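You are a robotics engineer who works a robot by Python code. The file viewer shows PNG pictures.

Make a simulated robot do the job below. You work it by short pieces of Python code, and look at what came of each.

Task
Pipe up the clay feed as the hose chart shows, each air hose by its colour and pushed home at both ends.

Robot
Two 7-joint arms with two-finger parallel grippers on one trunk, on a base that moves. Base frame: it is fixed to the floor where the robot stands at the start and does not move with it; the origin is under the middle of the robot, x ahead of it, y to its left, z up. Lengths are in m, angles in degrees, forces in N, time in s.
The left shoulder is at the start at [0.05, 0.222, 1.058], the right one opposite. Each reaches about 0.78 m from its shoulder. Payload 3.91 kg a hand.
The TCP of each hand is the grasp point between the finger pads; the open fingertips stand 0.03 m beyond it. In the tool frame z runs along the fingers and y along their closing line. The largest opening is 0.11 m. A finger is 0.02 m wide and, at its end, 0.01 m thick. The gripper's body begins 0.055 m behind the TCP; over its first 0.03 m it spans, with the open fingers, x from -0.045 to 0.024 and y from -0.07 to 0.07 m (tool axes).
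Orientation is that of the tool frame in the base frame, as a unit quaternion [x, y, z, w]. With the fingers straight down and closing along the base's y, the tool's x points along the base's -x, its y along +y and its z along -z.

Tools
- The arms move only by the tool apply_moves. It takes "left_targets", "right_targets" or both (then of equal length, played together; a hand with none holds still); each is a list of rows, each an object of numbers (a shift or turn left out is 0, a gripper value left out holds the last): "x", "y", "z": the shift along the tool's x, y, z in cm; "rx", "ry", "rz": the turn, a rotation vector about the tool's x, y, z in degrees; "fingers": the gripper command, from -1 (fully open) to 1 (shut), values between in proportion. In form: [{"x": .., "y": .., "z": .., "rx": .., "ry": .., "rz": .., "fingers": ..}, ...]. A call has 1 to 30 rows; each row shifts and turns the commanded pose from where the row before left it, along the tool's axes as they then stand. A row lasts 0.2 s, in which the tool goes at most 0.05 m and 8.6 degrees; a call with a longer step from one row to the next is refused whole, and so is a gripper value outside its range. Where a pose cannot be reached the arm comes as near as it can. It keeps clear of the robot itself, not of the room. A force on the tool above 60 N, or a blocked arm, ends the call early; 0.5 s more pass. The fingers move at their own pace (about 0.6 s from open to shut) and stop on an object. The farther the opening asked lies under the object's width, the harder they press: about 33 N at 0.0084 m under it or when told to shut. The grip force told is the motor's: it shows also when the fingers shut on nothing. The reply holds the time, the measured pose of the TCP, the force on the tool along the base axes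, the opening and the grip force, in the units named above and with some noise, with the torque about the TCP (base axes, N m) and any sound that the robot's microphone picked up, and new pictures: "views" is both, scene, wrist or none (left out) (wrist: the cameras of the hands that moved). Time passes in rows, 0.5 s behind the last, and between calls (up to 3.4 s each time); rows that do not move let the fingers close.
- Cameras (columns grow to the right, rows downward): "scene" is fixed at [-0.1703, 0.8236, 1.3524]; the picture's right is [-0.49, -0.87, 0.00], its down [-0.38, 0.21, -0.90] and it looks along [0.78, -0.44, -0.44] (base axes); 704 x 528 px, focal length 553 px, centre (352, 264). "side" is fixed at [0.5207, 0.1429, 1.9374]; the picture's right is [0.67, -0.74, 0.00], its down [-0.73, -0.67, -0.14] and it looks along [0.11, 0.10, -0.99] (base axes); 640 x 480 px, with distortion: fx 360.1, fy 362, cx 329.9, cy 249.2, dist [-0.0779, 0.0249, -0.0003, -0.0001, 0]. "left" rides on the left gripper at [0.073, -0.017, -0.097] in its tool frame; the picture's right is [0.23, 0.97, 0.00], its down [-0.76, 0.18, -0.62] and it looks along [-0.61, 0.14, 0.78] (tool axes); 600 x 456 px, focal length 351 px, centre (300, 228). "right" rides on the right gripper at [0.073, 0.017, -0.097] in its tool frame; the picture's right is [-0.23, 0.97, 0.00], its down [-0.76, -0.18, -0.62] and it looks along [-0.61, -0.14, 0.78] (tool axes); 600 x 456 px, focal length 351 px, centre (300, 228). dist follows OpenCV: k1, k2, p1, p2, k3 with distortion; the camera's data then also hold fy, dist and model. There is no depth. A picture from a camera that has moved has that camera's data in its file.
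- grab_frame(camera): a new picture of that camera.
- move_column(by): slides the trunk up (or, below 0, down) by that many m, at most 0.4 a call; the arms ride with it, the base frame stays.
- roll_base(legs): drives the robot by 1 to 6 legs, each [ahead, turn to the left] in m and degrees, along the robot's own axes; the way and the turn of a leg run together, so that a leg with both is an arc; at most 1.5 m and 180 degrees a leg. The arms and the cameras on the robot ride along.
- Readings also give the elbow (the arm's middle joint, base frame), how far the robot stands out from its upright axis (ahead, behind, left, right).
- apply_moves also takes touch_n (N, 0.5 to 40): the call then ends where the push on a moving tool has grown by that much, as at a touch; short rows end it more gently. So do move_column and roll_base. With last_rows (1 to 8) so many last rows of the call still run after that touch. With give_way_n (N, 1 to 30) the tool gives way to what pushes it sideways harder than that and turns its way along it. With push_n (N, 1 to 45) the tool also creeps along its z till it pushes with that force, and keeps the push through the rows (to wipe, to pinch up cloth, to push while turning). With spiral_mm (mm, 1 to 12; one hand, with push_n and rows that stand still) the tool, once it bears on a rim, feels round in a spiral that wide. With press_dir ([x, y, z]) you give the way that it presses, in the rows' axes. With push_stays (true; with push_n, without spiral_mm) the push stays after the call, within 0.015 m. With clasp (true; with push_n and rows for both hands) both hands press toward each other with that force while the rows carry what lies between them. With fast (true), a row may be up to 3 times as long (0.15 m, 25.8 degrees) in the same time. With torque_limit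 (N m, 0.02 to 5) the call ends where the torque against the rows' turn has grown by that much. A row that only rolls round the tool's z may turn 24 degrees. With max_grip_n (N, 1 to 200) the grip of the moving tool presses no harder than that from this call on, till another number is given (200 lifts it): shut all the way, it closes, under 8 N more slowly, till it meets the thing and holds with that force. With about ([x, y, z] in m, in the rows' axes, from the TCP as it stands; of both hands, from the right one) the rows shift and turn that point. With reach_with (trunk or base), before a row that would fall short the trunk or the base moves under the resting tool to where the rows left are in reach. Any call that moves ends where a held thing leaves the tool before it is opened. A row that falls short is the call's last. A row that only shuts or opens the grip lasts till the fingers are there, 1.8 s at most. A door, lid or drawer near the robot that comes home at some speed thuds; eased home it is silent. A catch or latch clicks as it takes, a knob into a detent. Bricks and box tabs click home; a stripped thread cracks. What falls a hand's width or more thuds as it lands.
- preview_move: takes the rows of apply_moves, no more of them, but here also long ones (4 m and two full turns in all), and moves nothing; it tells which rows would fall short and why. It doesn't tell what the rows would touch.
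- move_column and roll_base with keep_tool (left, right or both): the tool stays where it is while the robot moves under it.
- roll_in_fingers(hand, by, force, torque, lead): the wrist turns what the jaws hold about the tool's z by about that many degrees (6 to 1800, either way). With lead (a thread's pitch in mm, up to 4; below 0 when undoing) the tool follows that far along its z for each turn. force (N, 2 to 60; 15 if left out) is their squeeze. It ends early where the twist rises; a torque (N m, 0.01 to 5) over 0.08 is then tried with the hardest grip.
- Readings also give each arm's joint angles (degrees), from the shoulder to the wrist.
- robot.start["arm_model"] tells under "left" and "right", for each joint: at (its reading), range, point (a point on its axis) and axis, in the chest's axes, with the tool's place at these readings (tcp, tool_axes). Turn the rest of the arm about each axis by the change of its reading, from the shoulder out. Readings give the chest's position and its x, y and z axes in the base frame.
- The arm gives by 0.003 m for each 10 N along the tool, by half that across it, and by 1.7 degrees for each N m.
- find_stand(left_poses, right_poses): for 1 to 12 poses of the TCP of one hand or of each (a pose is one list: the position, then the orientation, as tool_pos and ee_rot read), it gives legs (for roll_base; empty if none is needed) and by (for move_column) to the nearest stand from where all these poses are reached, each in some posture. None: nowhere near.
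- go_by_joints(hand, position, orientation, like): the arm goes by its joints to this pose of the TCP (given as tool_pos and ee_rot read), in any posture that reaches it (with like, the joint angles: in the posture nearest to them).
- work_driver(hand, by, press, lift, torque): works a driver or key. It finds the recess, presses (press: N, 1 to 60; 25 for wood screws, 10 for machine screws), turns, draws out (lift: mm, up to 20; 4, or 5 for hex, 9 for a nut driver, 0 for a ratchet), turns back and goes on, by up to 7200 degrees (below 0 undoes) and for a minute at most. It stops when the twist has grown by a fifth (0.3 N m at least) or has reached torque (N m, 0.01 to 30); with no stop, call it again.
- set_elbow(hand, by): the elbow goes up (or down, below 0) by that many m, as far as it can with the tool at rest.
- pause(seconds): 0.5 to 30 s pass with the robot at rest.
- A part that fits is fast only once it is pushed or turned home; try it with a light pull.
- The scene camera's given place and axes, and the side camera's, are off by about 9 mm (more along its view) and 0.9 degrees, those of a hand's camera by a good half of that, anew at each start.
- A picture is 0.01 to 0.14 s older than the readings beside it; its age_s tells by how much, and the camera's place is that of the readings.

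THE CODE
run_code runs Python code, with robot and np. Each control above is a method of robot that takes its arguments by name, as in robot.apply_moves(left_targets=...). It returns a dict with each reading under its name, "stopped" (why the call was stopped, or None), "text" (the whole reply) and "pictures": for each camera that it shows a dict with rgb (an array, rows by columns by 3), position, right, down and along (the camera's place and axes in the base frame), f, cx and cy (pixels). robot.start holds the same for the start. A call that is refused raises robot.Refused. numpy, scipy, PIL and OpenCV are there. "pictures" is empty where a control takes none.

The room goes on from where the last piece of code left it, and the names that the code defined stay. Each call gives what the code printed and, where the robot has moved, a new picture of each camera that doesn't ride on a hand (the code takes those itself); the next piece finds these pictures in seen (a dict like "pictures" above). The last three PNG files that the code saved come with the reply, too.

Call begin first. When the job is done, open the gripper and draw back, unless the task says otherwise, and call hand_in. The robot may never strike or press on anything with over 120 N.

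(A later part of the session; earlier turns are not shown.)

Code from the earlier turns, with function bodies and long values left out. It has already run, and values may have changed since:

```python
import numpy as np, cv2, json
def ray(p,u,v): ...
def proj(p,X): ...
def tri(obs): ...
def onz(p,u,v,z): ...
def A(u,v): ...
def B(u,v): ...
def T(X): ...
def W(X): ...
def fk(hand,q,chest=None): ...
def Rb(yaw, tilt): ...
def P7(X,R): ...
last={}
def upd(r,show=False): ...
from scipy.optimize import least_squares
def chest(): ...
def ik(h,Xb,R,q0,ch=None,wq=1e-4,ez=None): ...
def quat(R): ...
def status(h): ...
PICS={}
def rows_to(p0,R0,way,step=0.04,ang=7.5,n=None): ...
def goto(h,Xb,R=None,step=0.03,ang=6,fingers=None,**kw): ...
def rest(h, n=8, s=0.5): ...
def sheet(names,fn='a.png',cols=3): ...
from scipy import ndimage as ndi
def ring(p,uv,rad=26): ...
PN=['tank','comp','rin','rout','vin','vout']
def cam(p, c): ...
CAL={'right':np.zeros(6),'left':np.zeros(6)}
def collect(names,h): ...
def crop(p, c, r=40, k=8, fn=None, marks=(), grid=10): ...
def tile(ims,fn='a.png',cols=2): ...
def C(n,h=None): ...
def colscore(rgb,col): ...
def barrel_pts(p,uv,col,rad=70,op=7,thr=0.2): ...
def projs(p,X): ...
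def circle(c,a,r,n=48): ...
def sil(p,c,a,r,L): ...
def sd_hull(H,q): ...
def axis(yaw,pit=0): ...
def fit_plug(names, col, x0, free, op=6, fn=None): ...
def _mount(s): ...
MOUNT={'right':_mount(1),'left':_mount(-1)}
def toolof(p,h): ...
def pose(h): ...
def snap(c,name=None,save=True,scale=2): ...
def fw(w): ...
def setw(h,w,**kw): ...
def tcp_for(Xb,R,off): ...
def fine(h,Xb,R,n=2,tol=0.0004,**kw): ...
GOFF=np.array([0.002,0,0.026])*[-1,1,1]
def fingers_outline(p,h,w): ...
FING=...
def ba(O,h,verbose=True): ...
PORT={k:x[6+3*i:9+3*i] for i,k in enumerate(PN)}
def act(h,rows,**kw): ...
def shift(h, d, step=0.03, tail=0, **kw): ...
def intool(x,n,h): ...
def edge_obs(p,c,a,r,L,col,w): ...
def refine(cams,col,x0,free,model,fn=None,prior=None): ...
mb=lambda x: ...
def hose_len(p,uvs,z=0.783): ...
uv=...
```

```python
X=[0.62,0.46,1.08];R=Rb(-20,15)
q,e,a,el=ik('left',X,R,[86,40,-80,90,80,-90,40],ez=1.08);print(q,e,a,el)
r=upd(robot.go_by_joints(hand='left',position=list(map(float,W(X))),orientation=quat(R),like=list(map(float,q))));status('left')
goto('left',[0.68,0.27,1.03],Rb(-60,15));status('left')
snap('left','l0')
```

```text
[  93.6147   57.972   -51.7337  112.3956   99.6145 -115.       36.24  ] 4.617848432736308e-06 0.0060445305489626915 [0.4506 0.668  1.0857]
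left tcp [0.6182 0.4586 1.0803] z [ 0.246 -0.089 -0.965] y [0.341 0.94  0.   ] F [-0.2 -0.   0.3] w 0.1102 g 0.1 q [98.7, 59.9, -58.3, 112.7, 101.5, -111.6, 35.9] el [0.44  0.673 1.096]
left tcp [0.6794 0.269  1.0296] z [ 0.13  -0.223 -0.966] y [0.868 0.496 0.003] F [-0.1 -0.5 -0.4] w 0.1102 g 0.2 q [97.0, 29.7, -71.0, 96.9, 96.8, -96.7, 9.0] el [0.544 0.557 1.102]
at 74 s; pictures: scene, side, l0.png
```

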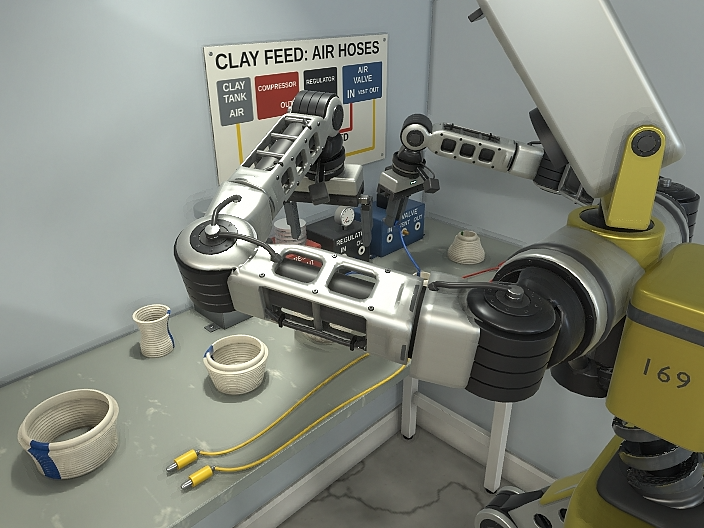

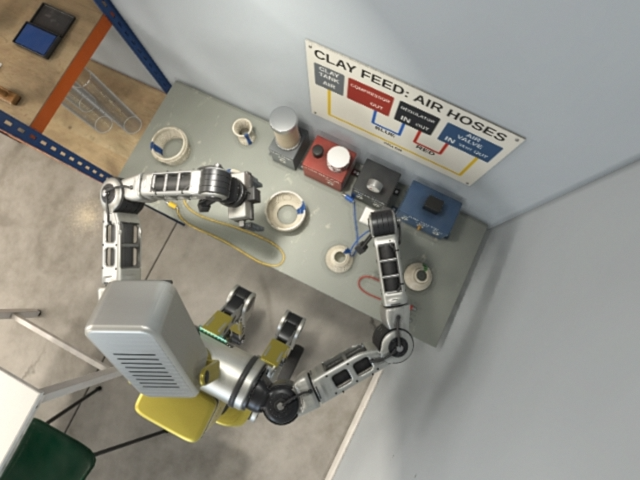

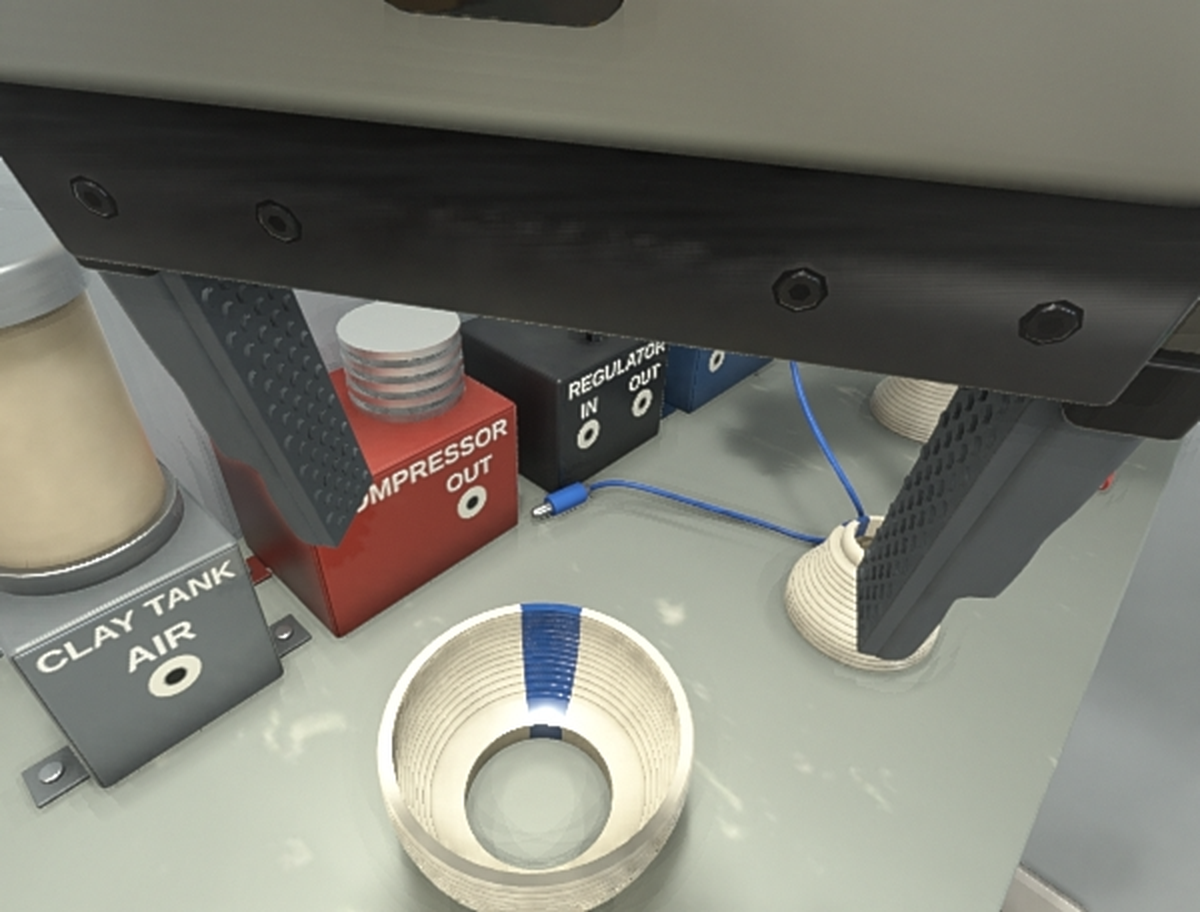

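```python
goto('left',[0.72,0.17,1.0],Rb(-80,25));upd(robot.pause(seconds=0.5));status('left');snap('left','l1')
for i,(X,yw,tl) in enumerate([([0.76,0.22,0.96],-25,25),([0.77,0.26,0.95],10,25),([0.76,0.20,0.97],25,12),([0.75,0.34,0.97],-15,32),([0.78,0.24,0.94],-45,15)]):
    goto('left',X,Rb(yw,tl));upd(robot.pause(seconds=0.5));status('left');snap('left','l%d'%(i+2),save=False)
sheet(['l%d'%i for i in range(1,7)])
```

```text
left tcp [0.7222 0.172  1.0006] z [ 0.07  -0.414 -0.907] y [ 0.984  0.177 -0.004] F [-0.6  0.3  0.3] w 0.1102 g 0.0 q [91.0, 15.7, -70.6, 80.2, 94.4, -85.5, -14.8] el [0.572 0.487 1.077]
left tcp [0.7598 0.2184 0.9581] z [ 0.383 -0.184 -0.905] y [ 0.425  0.905 -0.005] F [ 0.5 -0.4  0.3] w 0.1102 g 0.0 q [91.8, 20.7, -80.1, 89.2, 74.5, -81.9, 43.4] el [0.565 0.513 1.077]
left tcp [0.768  0.2608 0.9521] z [ 0.416  0.068 -0.907] y [-0.168  0.986 -0.003] F [-0.6 -0.6 -0.2] w 0.1102 g 0.0 q [92.2, 19.5, -82.1, 87.8, 67.3, -92.9, 75.8] el [0.567 0.505 1.078]
left tcp [0.7613 0.201  0.9689] z [ 0.183  0.095 -0.978] y [-0.431  0.902  0.007] F [-0.6  0.5 -0.3] w 0.1102 g 0.0 q [94.0, 3.0, -77.6, 64.9, 76.1, -102.7, 84.8] el [0.577 0.42  1.09 ]
left tcp [0.7507 0.3401 0.971 ] z [ 0.512 -0.143 -0.847] y [ 0.264  0.965 -0.003] F [ 0.5 -1.4  0. ] w 0.1102 g 0.1 q [88.4, 42.6, -76.2, 106.5, 68.6, -80.7, 48.1] el [0.514 0.612 1.069]
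left tcp [0.78   0.2386 0.9397] z [ 0.188 -0.18  -0.965] y [0.705 0.709 0.005] F [-0.3 -0.2  0.6] w 0.1102 g 0.1 q [89.0, 17.8, -78.0, 74.5, 82.7, -86.3, 11.0] el [0.57  0.498 1.069]
at 87 s; pictures: scene, side, l1.png, a.png
```

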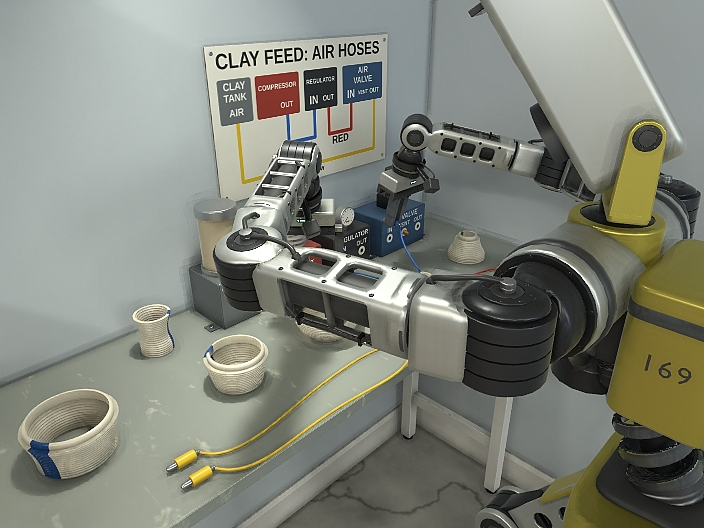

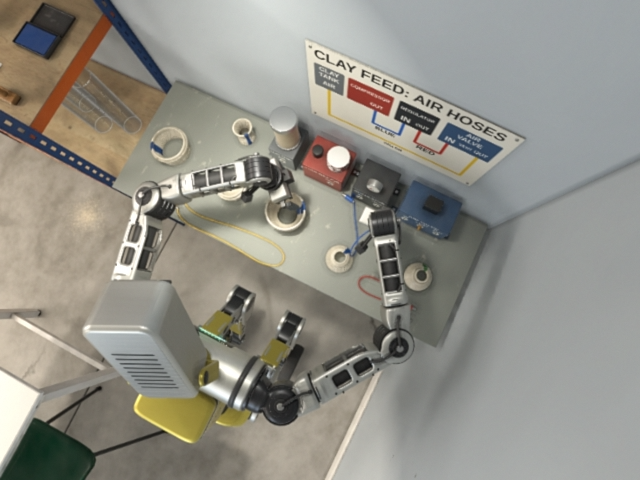

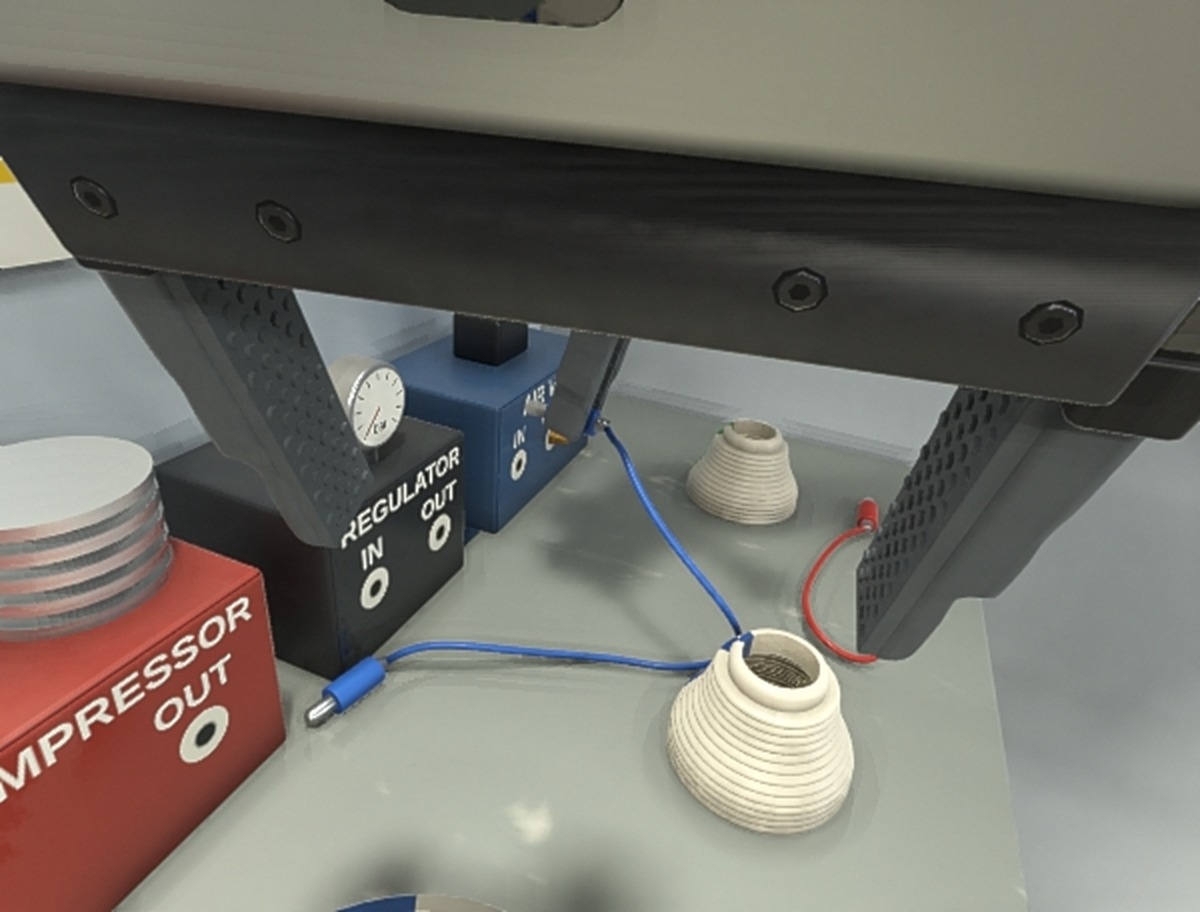

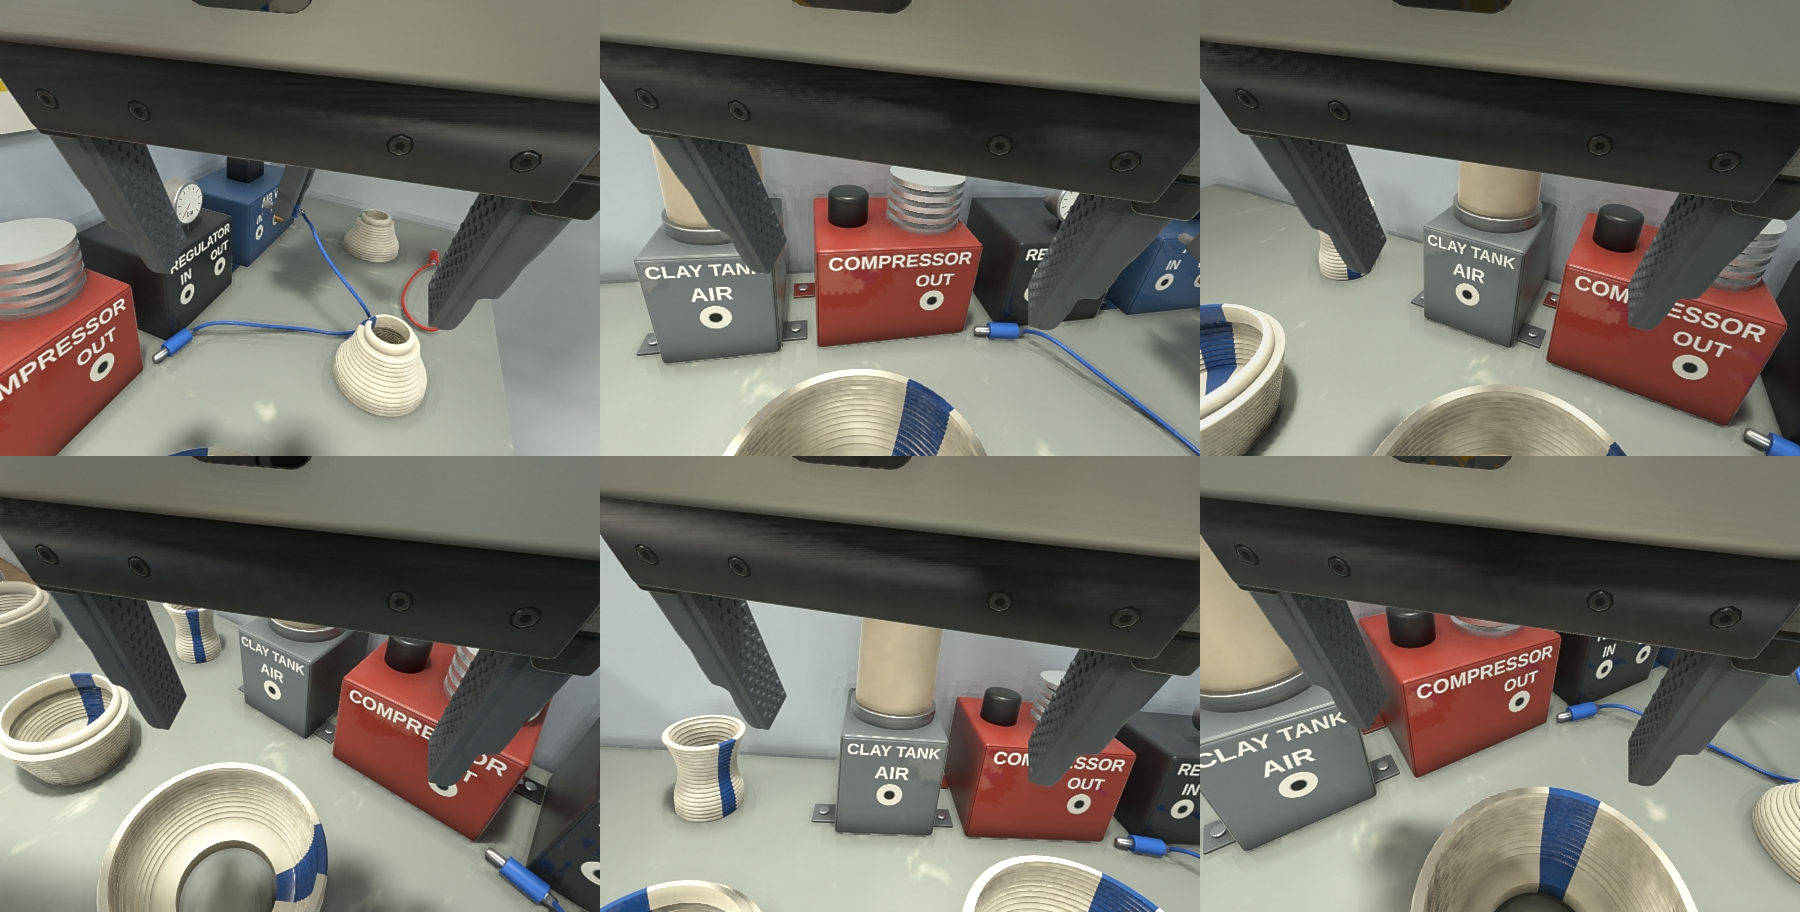

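```python
def ba2(OO):
    names=sorted({o[0] for o in OO});hs=['right','left']
    PM={h:dict(position=MOUNT[h][0],right=MOUNT[h][1][:,0],down=MOUNT[h][1][:,1],along=MOUNT[h][1][:,2],f=351,cx=300,cy=228) for h in hs}
    def f(x):
        e=[]
        for n,k,uv,_ in OO:
            j=31+6*names.index(n);c=x[:6] if n[0]=='r' else x[6:12]
            e+=list((proj(cam(cam(PICS[n],c),x[j:j+6]),x[12+3*PN.index(k):15+3*PN.index(k)])-uv)/0.25)
        for i,h in enumerate(hs):
            c=x[6*i:6*i+6]
            for X,uv in FING[h]:e+=list((proj(cam(PM[h],c),np.array(X)+[0,np.sign(X[1])*x[30],0])-uv)/1.5)
            e+=list(c[:3]/0.004)+list(c[3:6]/0.008)
        e+=[x[30]/0.001];z=x[31:].reshape(-1,6);e+=list((z[:,:3]/0.0003).ravel())+list((z[:,3:]/0.0012).ravel())
        return np.array(e)
    s=least_squares(f,np.concatenate([CAL['right'],CAL['left']]+[PORT[k] for k in PN]+[np.zeros(1+6*len(names))]),x_scale=0.001)
    sd=np.sqrt(np.diag(np.linalg.inv(s.jac.T@s.jac)));x=s.x
    print('rms',np.sqrt(np.mean(s.fun[:2*len(OO)]**2))*0.25,'cost',s.cost,'\nR',x[:6],sd[:6],'\nL',x[6:12],sd[6:12])
    CAL['right']=x[:6].copy();CAL['left']=x[6:12].copy()
    for i,k in enumerate(PN):PORT[k]=x[12+3*i:15+3*i].copy();print(k,T(PORT[k]),sd[12+3*i:15+3*i])
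OR=collect(['r%d'%i for i in [0,1,2,3,4,5,6,7,10,11,16,17]],'right');OL=collect(['l%d'%i for i in range(7)],'left');print(len(OR),len(OL))
ba2(OR+OL)
B1=refine([C(n) for n in['l1','l2','l4','l5','l6','r17']],'blue',fit_plug(['l1','l2','l5','l6','r17'],'blue',[0.865,0.08,0.788,75,0,0.0073,0.026],[0,1,3],op=3),[0,1,2,3],mb,'b.png')
goto('left',[0.70,0.27,1.0],Rb(-70,22))
goto('right',[0.785,-0.09,1.04],Rb(0,15),step=0.01);status('right')
snap('left','l7')
```

```text
43 21
rms 0.08825026493692685 cost 32.33770584526258 
R [ 0.0017  0.0024  0.0041  0.0065  0.0106 -0.0024] [0.0003 0.0004 0.0004 0.0017 0.0013 0.0011] 
L [-0.0017  0.001  -0.0058 -0.004   0.0023  0.0075] [0.0006 0.0008 0.0005 0.0018 0.0016 0.0013]
tank [0.8821 0.3208 0.825 ] [0.0005 0.0004 0.0006]
comp [0.8823 0.1461 0.8251] [0.0003 0.0003 0.0005]
rin [0.8826 0.0413 0.8252] [0.0003 0.0003 0.0005]
rout [ 0.8828 -0.0187  0.8251] [0.0003 0.0003 0.0005]
vin [ 0.8832 -0.1188  0.8249] [0.0004 0.0003 0.0006]
vout [ 0.8835 -0.2289  0.825 ] [0.0008 0.0004 0.0007]
plug [  0.8739   0.0703   0.788  262.3521   0.       0.0073   0.026 ] med 1.03 5
plug [  0.8714   0.0739   0.7912 260.4918   0.       0.0073   0.026 ] med 0.25 [55, 56, 92, 59, 46, 65]
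right tcp [ 0.7831 -0.0905  1.0389] z [ 0.262 -0.    -0.965] y [0.005 1.    0.001] F [0.2 0.1 0. ] w 0.0135 g 33.1 q [95.5, 44.7, -68.5, 77.6, 79.8, -102.7, 30.8] el [ 0.505 -0.215  1.1  ]
at 92 s; pictures: scene, side, b.png, l7.png
```

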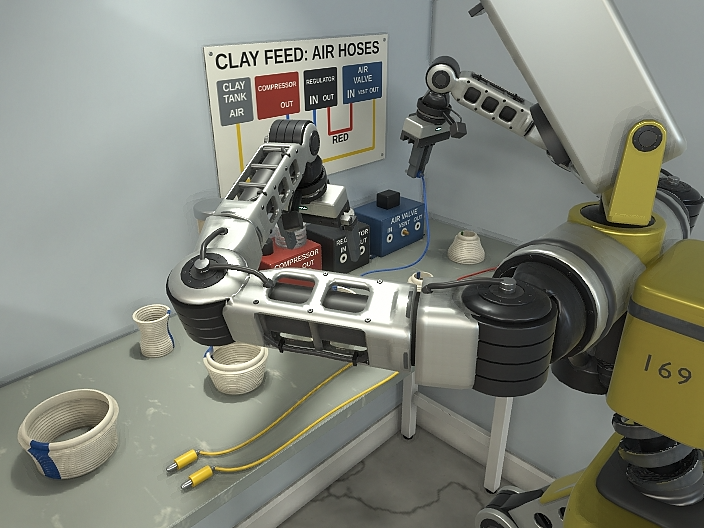

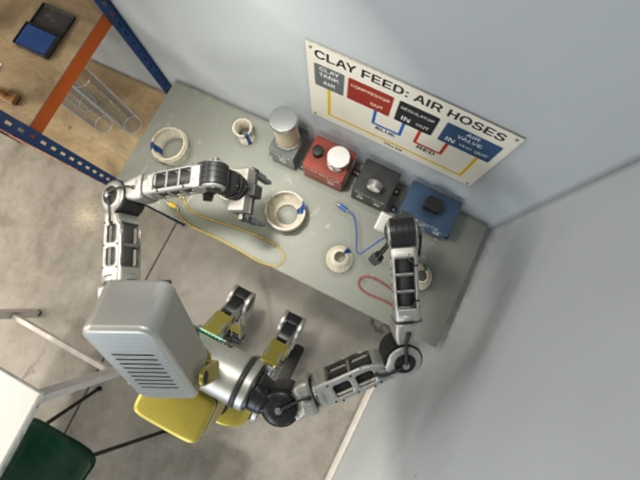

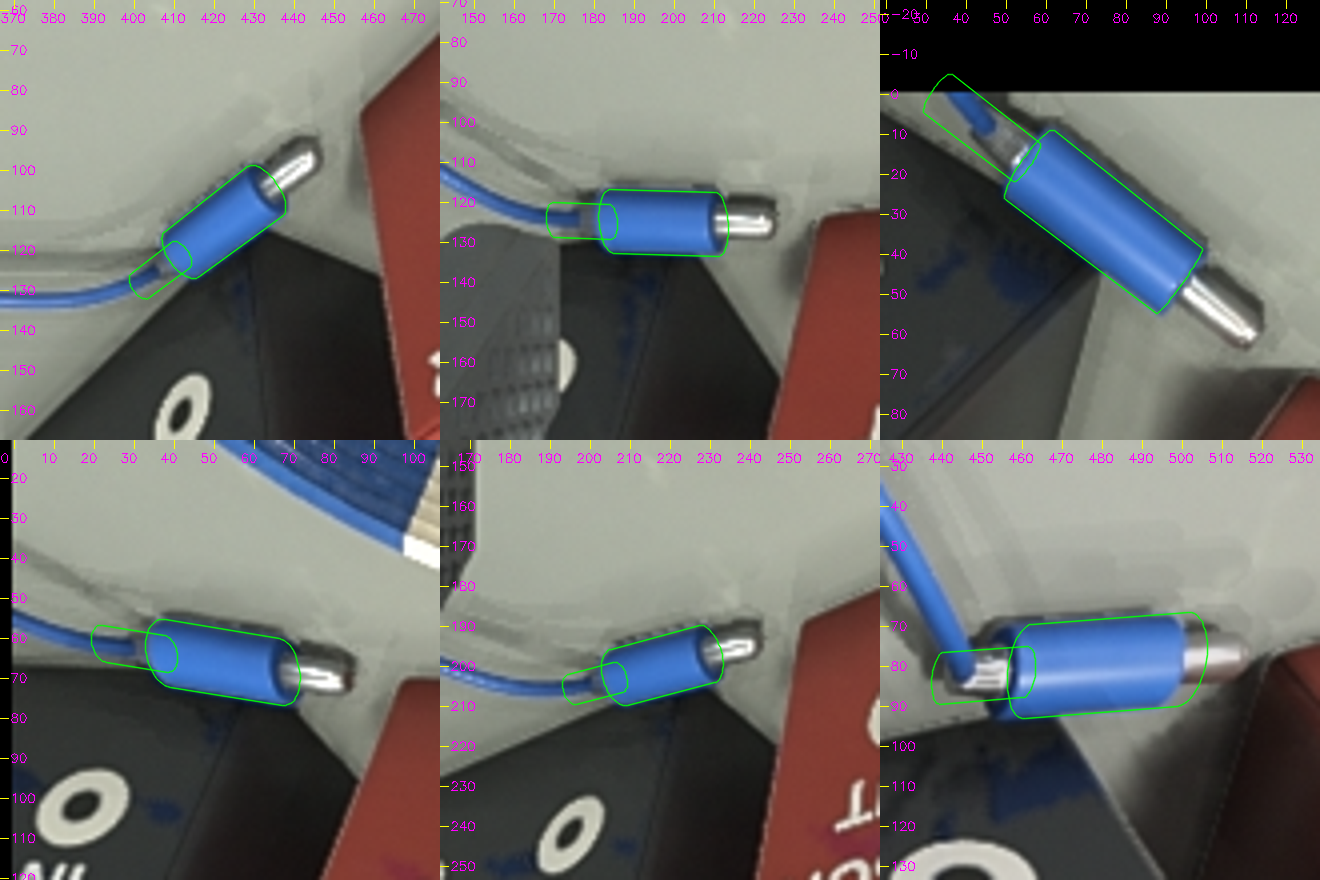

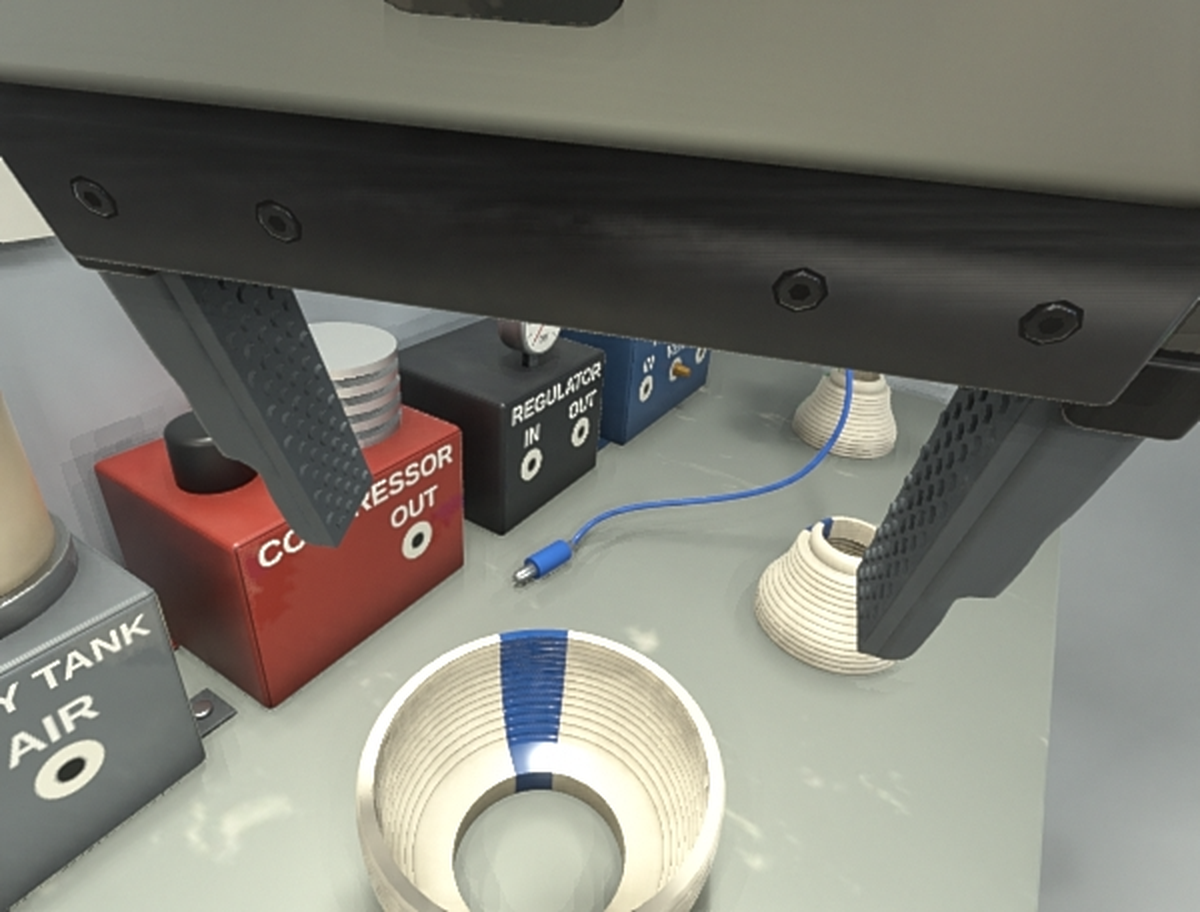

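```python
goto('right',[0.72,-0.12,1.06],Rb(0,15),step=0.008);upd(robot.pause(seconds=1));status('right')
p=snap('left','l8')
def blobs(n,col,op=3,z=0.788):
    p=C(n);m=(colscore(p['rgb'],col)>0.25).astype(np.uint8);m=cv2.morphologyEx(m,cv2.MORPH_OPEN,cv2.getStructuringElement(cv2.MORPH_ELLIPSE,(2*op+1,)*2))
    L,k=ndi.label(m);out=[]
    for i in range(1,k+1):
        v,u=np.where(L==i);X=np.array([T(onz(p,a,b,z)) for a,b in zip(u[::5],v[::5])]);c=X.mean(0)
        if len(X)<4:continue
        w,V=np.linalg.eigh(np.cov(X[:,:2].T))
        if np.sqrt(w[1])<0.016:out.append((c,np.degrees(np.arctan2(V[1,1],V[0,1]))%180));print(c,out[-1][1].round(0),np.sqrt(w),u.mean().round(),v.mean().round())
    return out
blobs('l8','blue')
```

```text
right tcp [ 0.7205 -0.1203  1.0612] z [ 0.256 -0.003 -0.967] y [-0.006  1.    -0.005] F [-0.4 -0.2 -1. ] w 0.0135 g 32.9 q [100.2, 55.6, -68.9, 90.3, 87.0, -107.4, 33.4] el [ 0.466 -0.256  1.1  ]
[0.7403 0.088  0.788 ] 86.0 [0.0041 0.0089] 258.0 136.0
at 96 s; pictures: scene, side, l8.png
```

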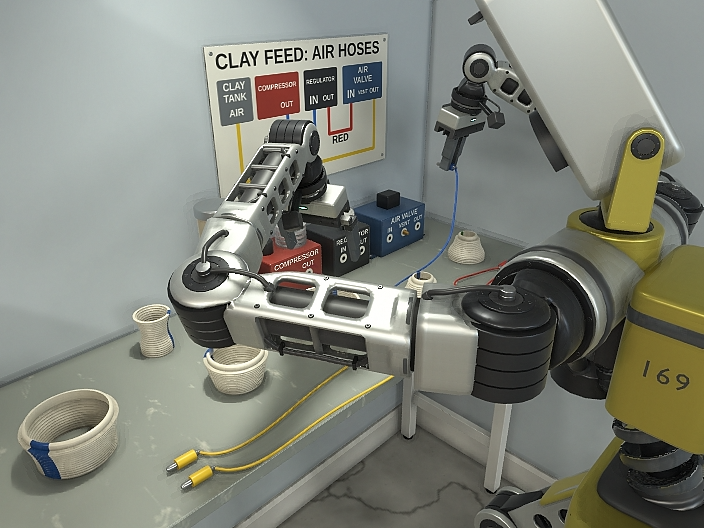

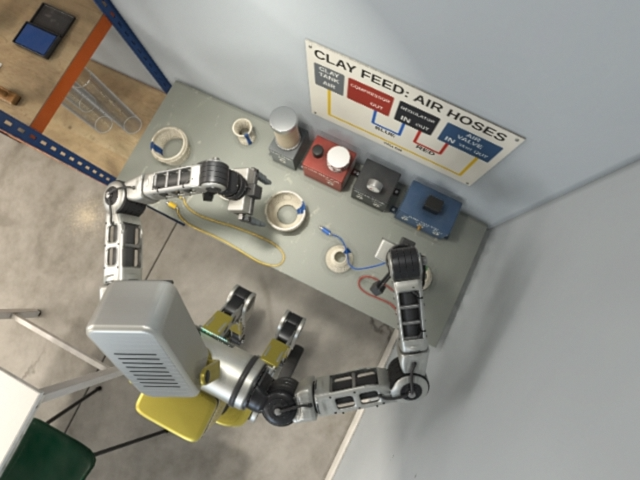

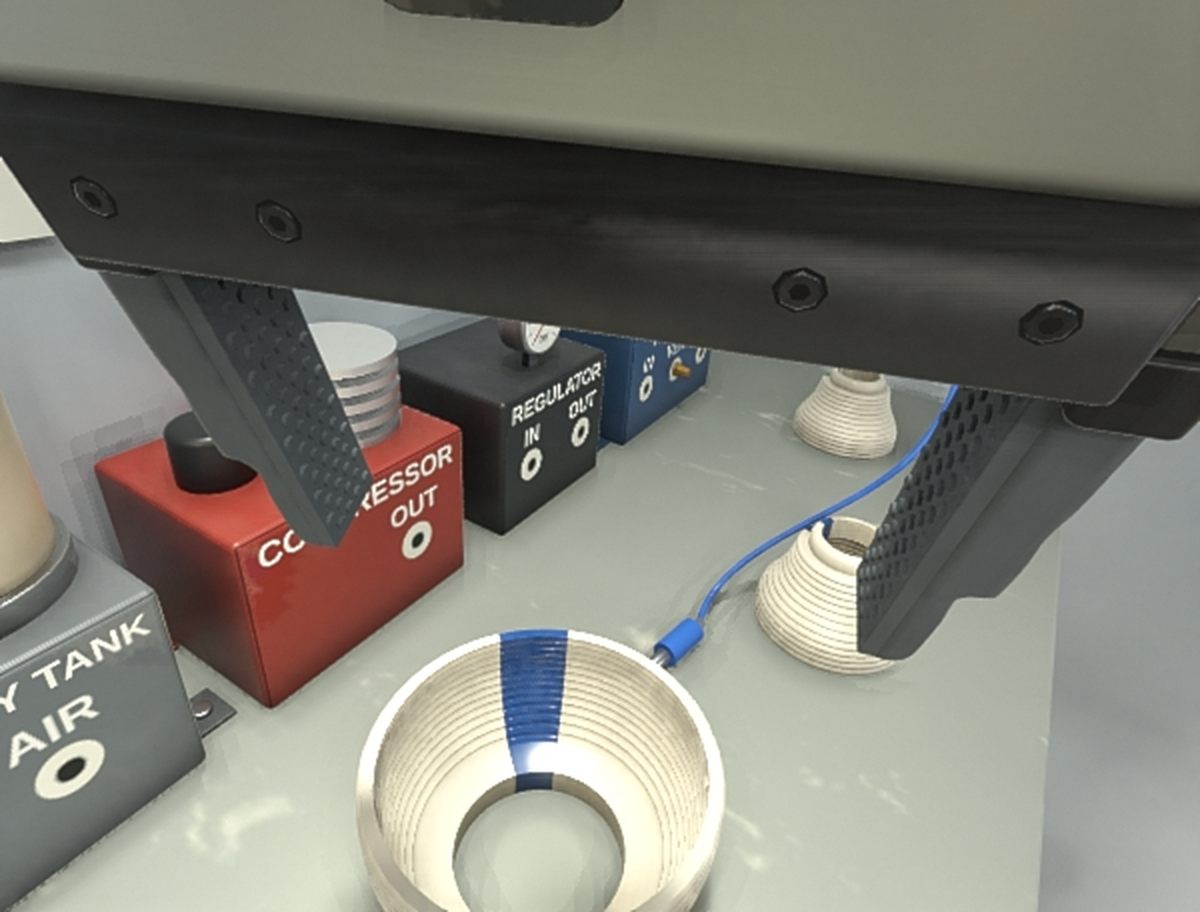

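```python
goto('right',[0.748,-0.125,1.05],Rb(0,15),step=0.008)
r=upd(robot.roll_base(legs=[[0.08,0],[0,-11]],keep_tool='both'))
x,y,hd=last['robot x, y, heading'];print(T([x,y,0]),hd-16.8,last['stands out'],last['chest position'])
status('right');status('left')
p=snap('left','l9');bl=blobs('l9','blue')
def portcheck(n):
    p=C(n)
    for k in PN:
        uv=proj(p,PORT[k]);b=ring(p,uv)
        if b and b[0]<12:
            o,d=ray(p,*b[1]);nrm=W([1,0,0]);X=o+d*((PORT[k]-o)@nrm)/(d@nrm);print(k,(b[1]-uv).round(2),'mm',(T(X-PORT[k])*1000).round(2))
portcheck('l9')
c,yw=bl[0];R=Rb(yw,15);print(ik('left',tcp_for(c,R,GOFF),R,[90,10,-75,50,90,-80,100],ez=1.05))
```

```text
[0.3146 0.1998 0.    ] -10.700000000000001 [0.52, 0.293, 0.52, 0.502] [0.2397, 0.2829, 1.0657]
right tcp [ 0.7478 -0.1245  1.05  ] z [ 0.26  -0.002 -0.966] y [ 0.002  1.    -0.001] F [-0.3 -0.1 -0.8] w 0.0135 g 32.8 q [97.2, 47.9, -67.7, 94.8, 88.1, -105.0, 35.5] el [ 0.486 -0.268  1.1  ]
left tcp [0.701  0.2713 0.999 ] z [ 0.121 -0.353 -0.928] y [ 0.941  0.337 -0.005] F [ 0.1 -0.6 -1.1] w 0.1102 g 0.0 q [86.3, 54.0, -61.4, 125.2, 98.7, -90.5, 12.9] el [0.633 0.604 1.066]
[0.7513 0.0873 0.788 ] 87.0 [0.0041 0.009 ] 268.0 140.0
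tank [-1.6  -0.13] mm [ 0.   -0.77 -1.03]
comp [-0.78 -0.56] mm [-0.   -1.08 -1.41]
rin [-0.58 -0.66] mm [-0.   -1.35 -1.65]
(array([  87.567 ,   -6.1166, -101.196 ,   63.2871,   89.519 ,  -93.7922,  167.5788]), np.float64(1.871165265993231e-06), np.float64(0.002810554374158923), array([0.6806, 0.3051, 1.0493]))
at 102 s; pictures: scene, side, l9.png
```

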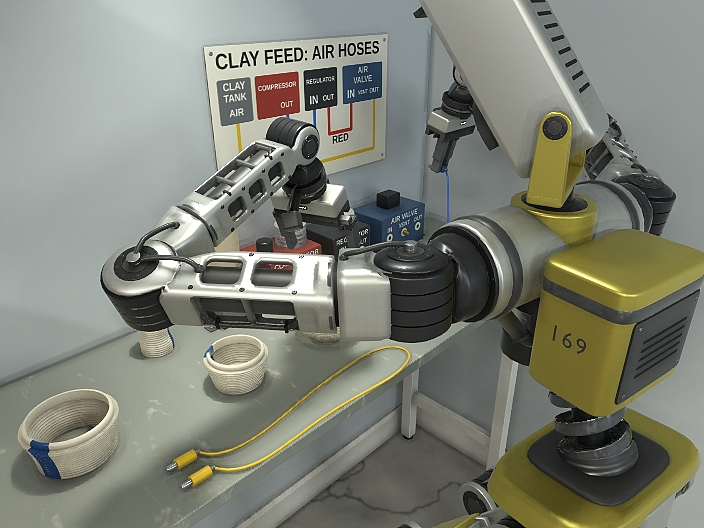

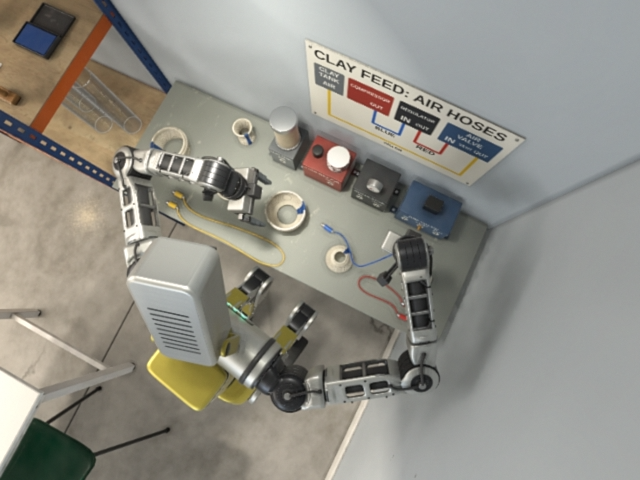

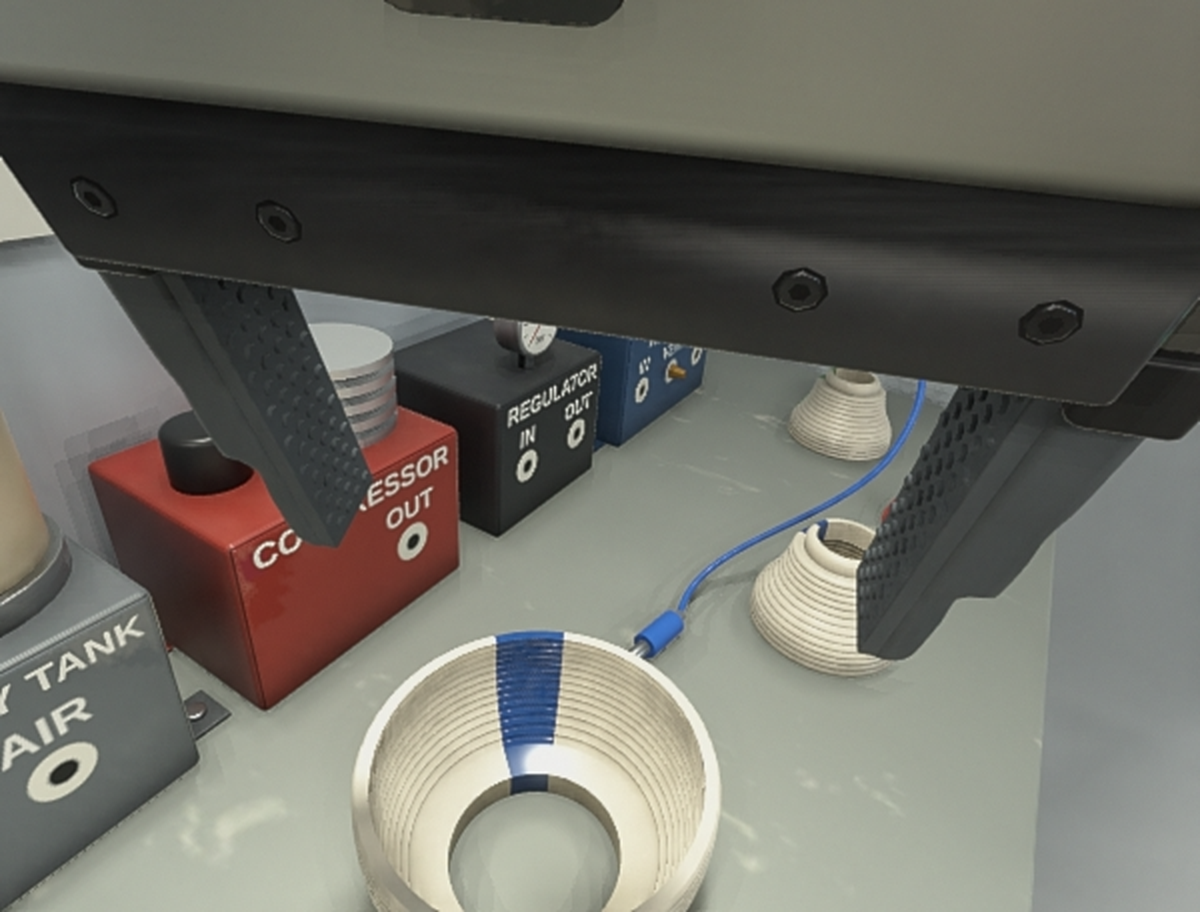

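```python
goto('left',[0.70,0.36,1.04],Rb(0,15));status('left')
X=[0.72,0.30,1.05];R=Rb(45,15)
q,e,a,el=ik('left',X,R,[90,35,-75,100,-95,100,-60],ez=1.10);print(q,e,a,el)
r=upd(robot.go_by_joints(hand='left',position=list(map(float,W(X))),orientation=quat(R),like=list(map(float,q))));status('left')
R=Rb(87,15);G=tcp_for([0.7513,0.0873,0.788],R,GOFF)
setw('left',0.03)
goto('left',G+[0,0.08,0.16],R);status('left')
snap('left','l10')
```

```text
left tcp [0.6988 0.3598 1.0408] z [ 0.258 -0.002 -0.966] y [-0.     1.    -0.002] F [-1.2 -0.4  0.5] w 0.1102 g 0.1 q [106.8, 60.1, -72.4, 126.6, 101.6, -107.3, 78.5] el [0.604 0.626 1.117]
[109.9383  39.4753 -79.1951 112.0735 -78.2001 115.     -51.0381] 4.174172447672422e-05 0.06214771757752893 [0.6579 0.5405 1.1503]
left tcp [0.7192 0.2983 1.0512] z [ 0.187  0.178 -0.966] y [-0.704  0.71  -0.005] F [0.2 0.2 0. ] w 0.1102 g 0.0 q [117.5, 40.5, -88.6, 112.5, -75.2, 108.6, -52.7] el [0.642 0.545 1.178]
left tcp [0.7498 0.1589 0.9724] z [ 0.013  0.258 -0.966] y [-0.999  0.047 -0.001] F [0.5 0.7 0.6] w 0.0302 g 0.0 q [114.0, 9.4, -105.0, 82.4, -68.6, 97.8, -13.6] el [0.673 0.388 1.181]
at 114 s; pictures: scene, side, l10.png
```

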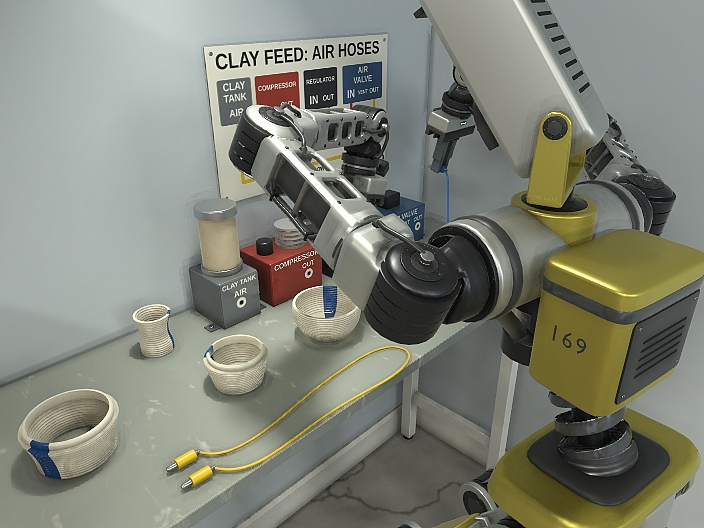

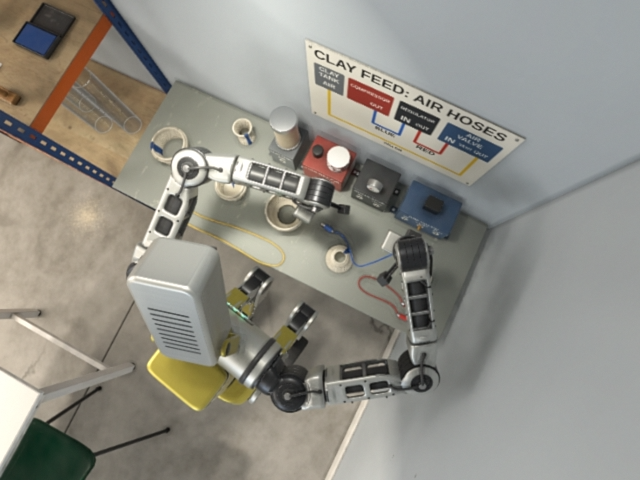

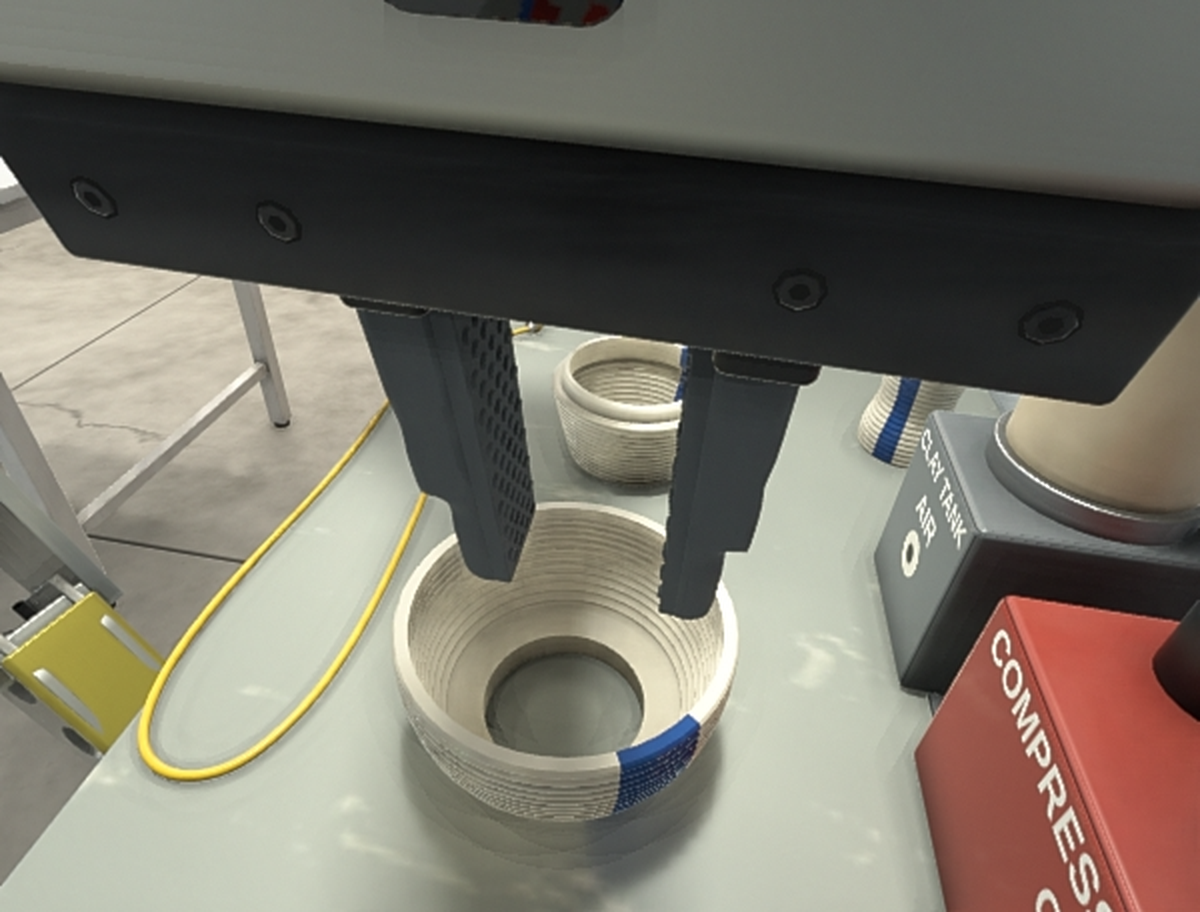

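```python
p=PICS['l10'];crop(p,(300,190),70,7,'a.png',marks=fingers_outline(p,'left',0.0314))
goto('right',[0.755,-0.14,1.04],Rb(0,15),step=0.008)
goto('left',G+[0,0.04,0.09],R,step=0.02);snap('left','l11',save=False)
goto('left',G+[0,0,0.05],R,step=0.01,touch_n=5);status('left');status('right')
snap('left','l12');bl=blobs('l12','blue',op=5)
```

```text
left tcp [0.7504 0.0792 0.8652] z [ 0.015  0.258 -0.966] y [-0.999  0.049 -0.003] F [-0.3  0.7  0.7] w 0.0302 g 0.1 q [100.5, -6.9, -109.6, 65.5, -75.0, 90.4, -13.3] el [0.675 0.303 1.111]
right tcp [ 0.7557 -0.1413  1.0413] z [ 0.26  -0.    -0.966] y [0.002 1.    0.   ] F [ 0.2  0.4 -1.3] w 0.0135 g 32.9 q [96.1, 48.9, -68.0, 92.9, 86.9, -103.6, 32.2] el [ 0.482 -0.273  1.096]
[0.7475 0.0355 0.788 ] 10.0 [0.0005 0.0013] 339.0 2.0
[0.6692 0.0217 0.788 ] 16.0 [0.0013 0.0017] 544.0 5.0
[0.662  0.0217 0.788 ] 63.0 [0.0015 0.0024] 560.0 9.0
[0.7523 0.0927 0.788 ] 83.0 [0.004  0.0085] 303.0 118.0
at 119 s; pictures: scene, side, a.png, l12.png
```

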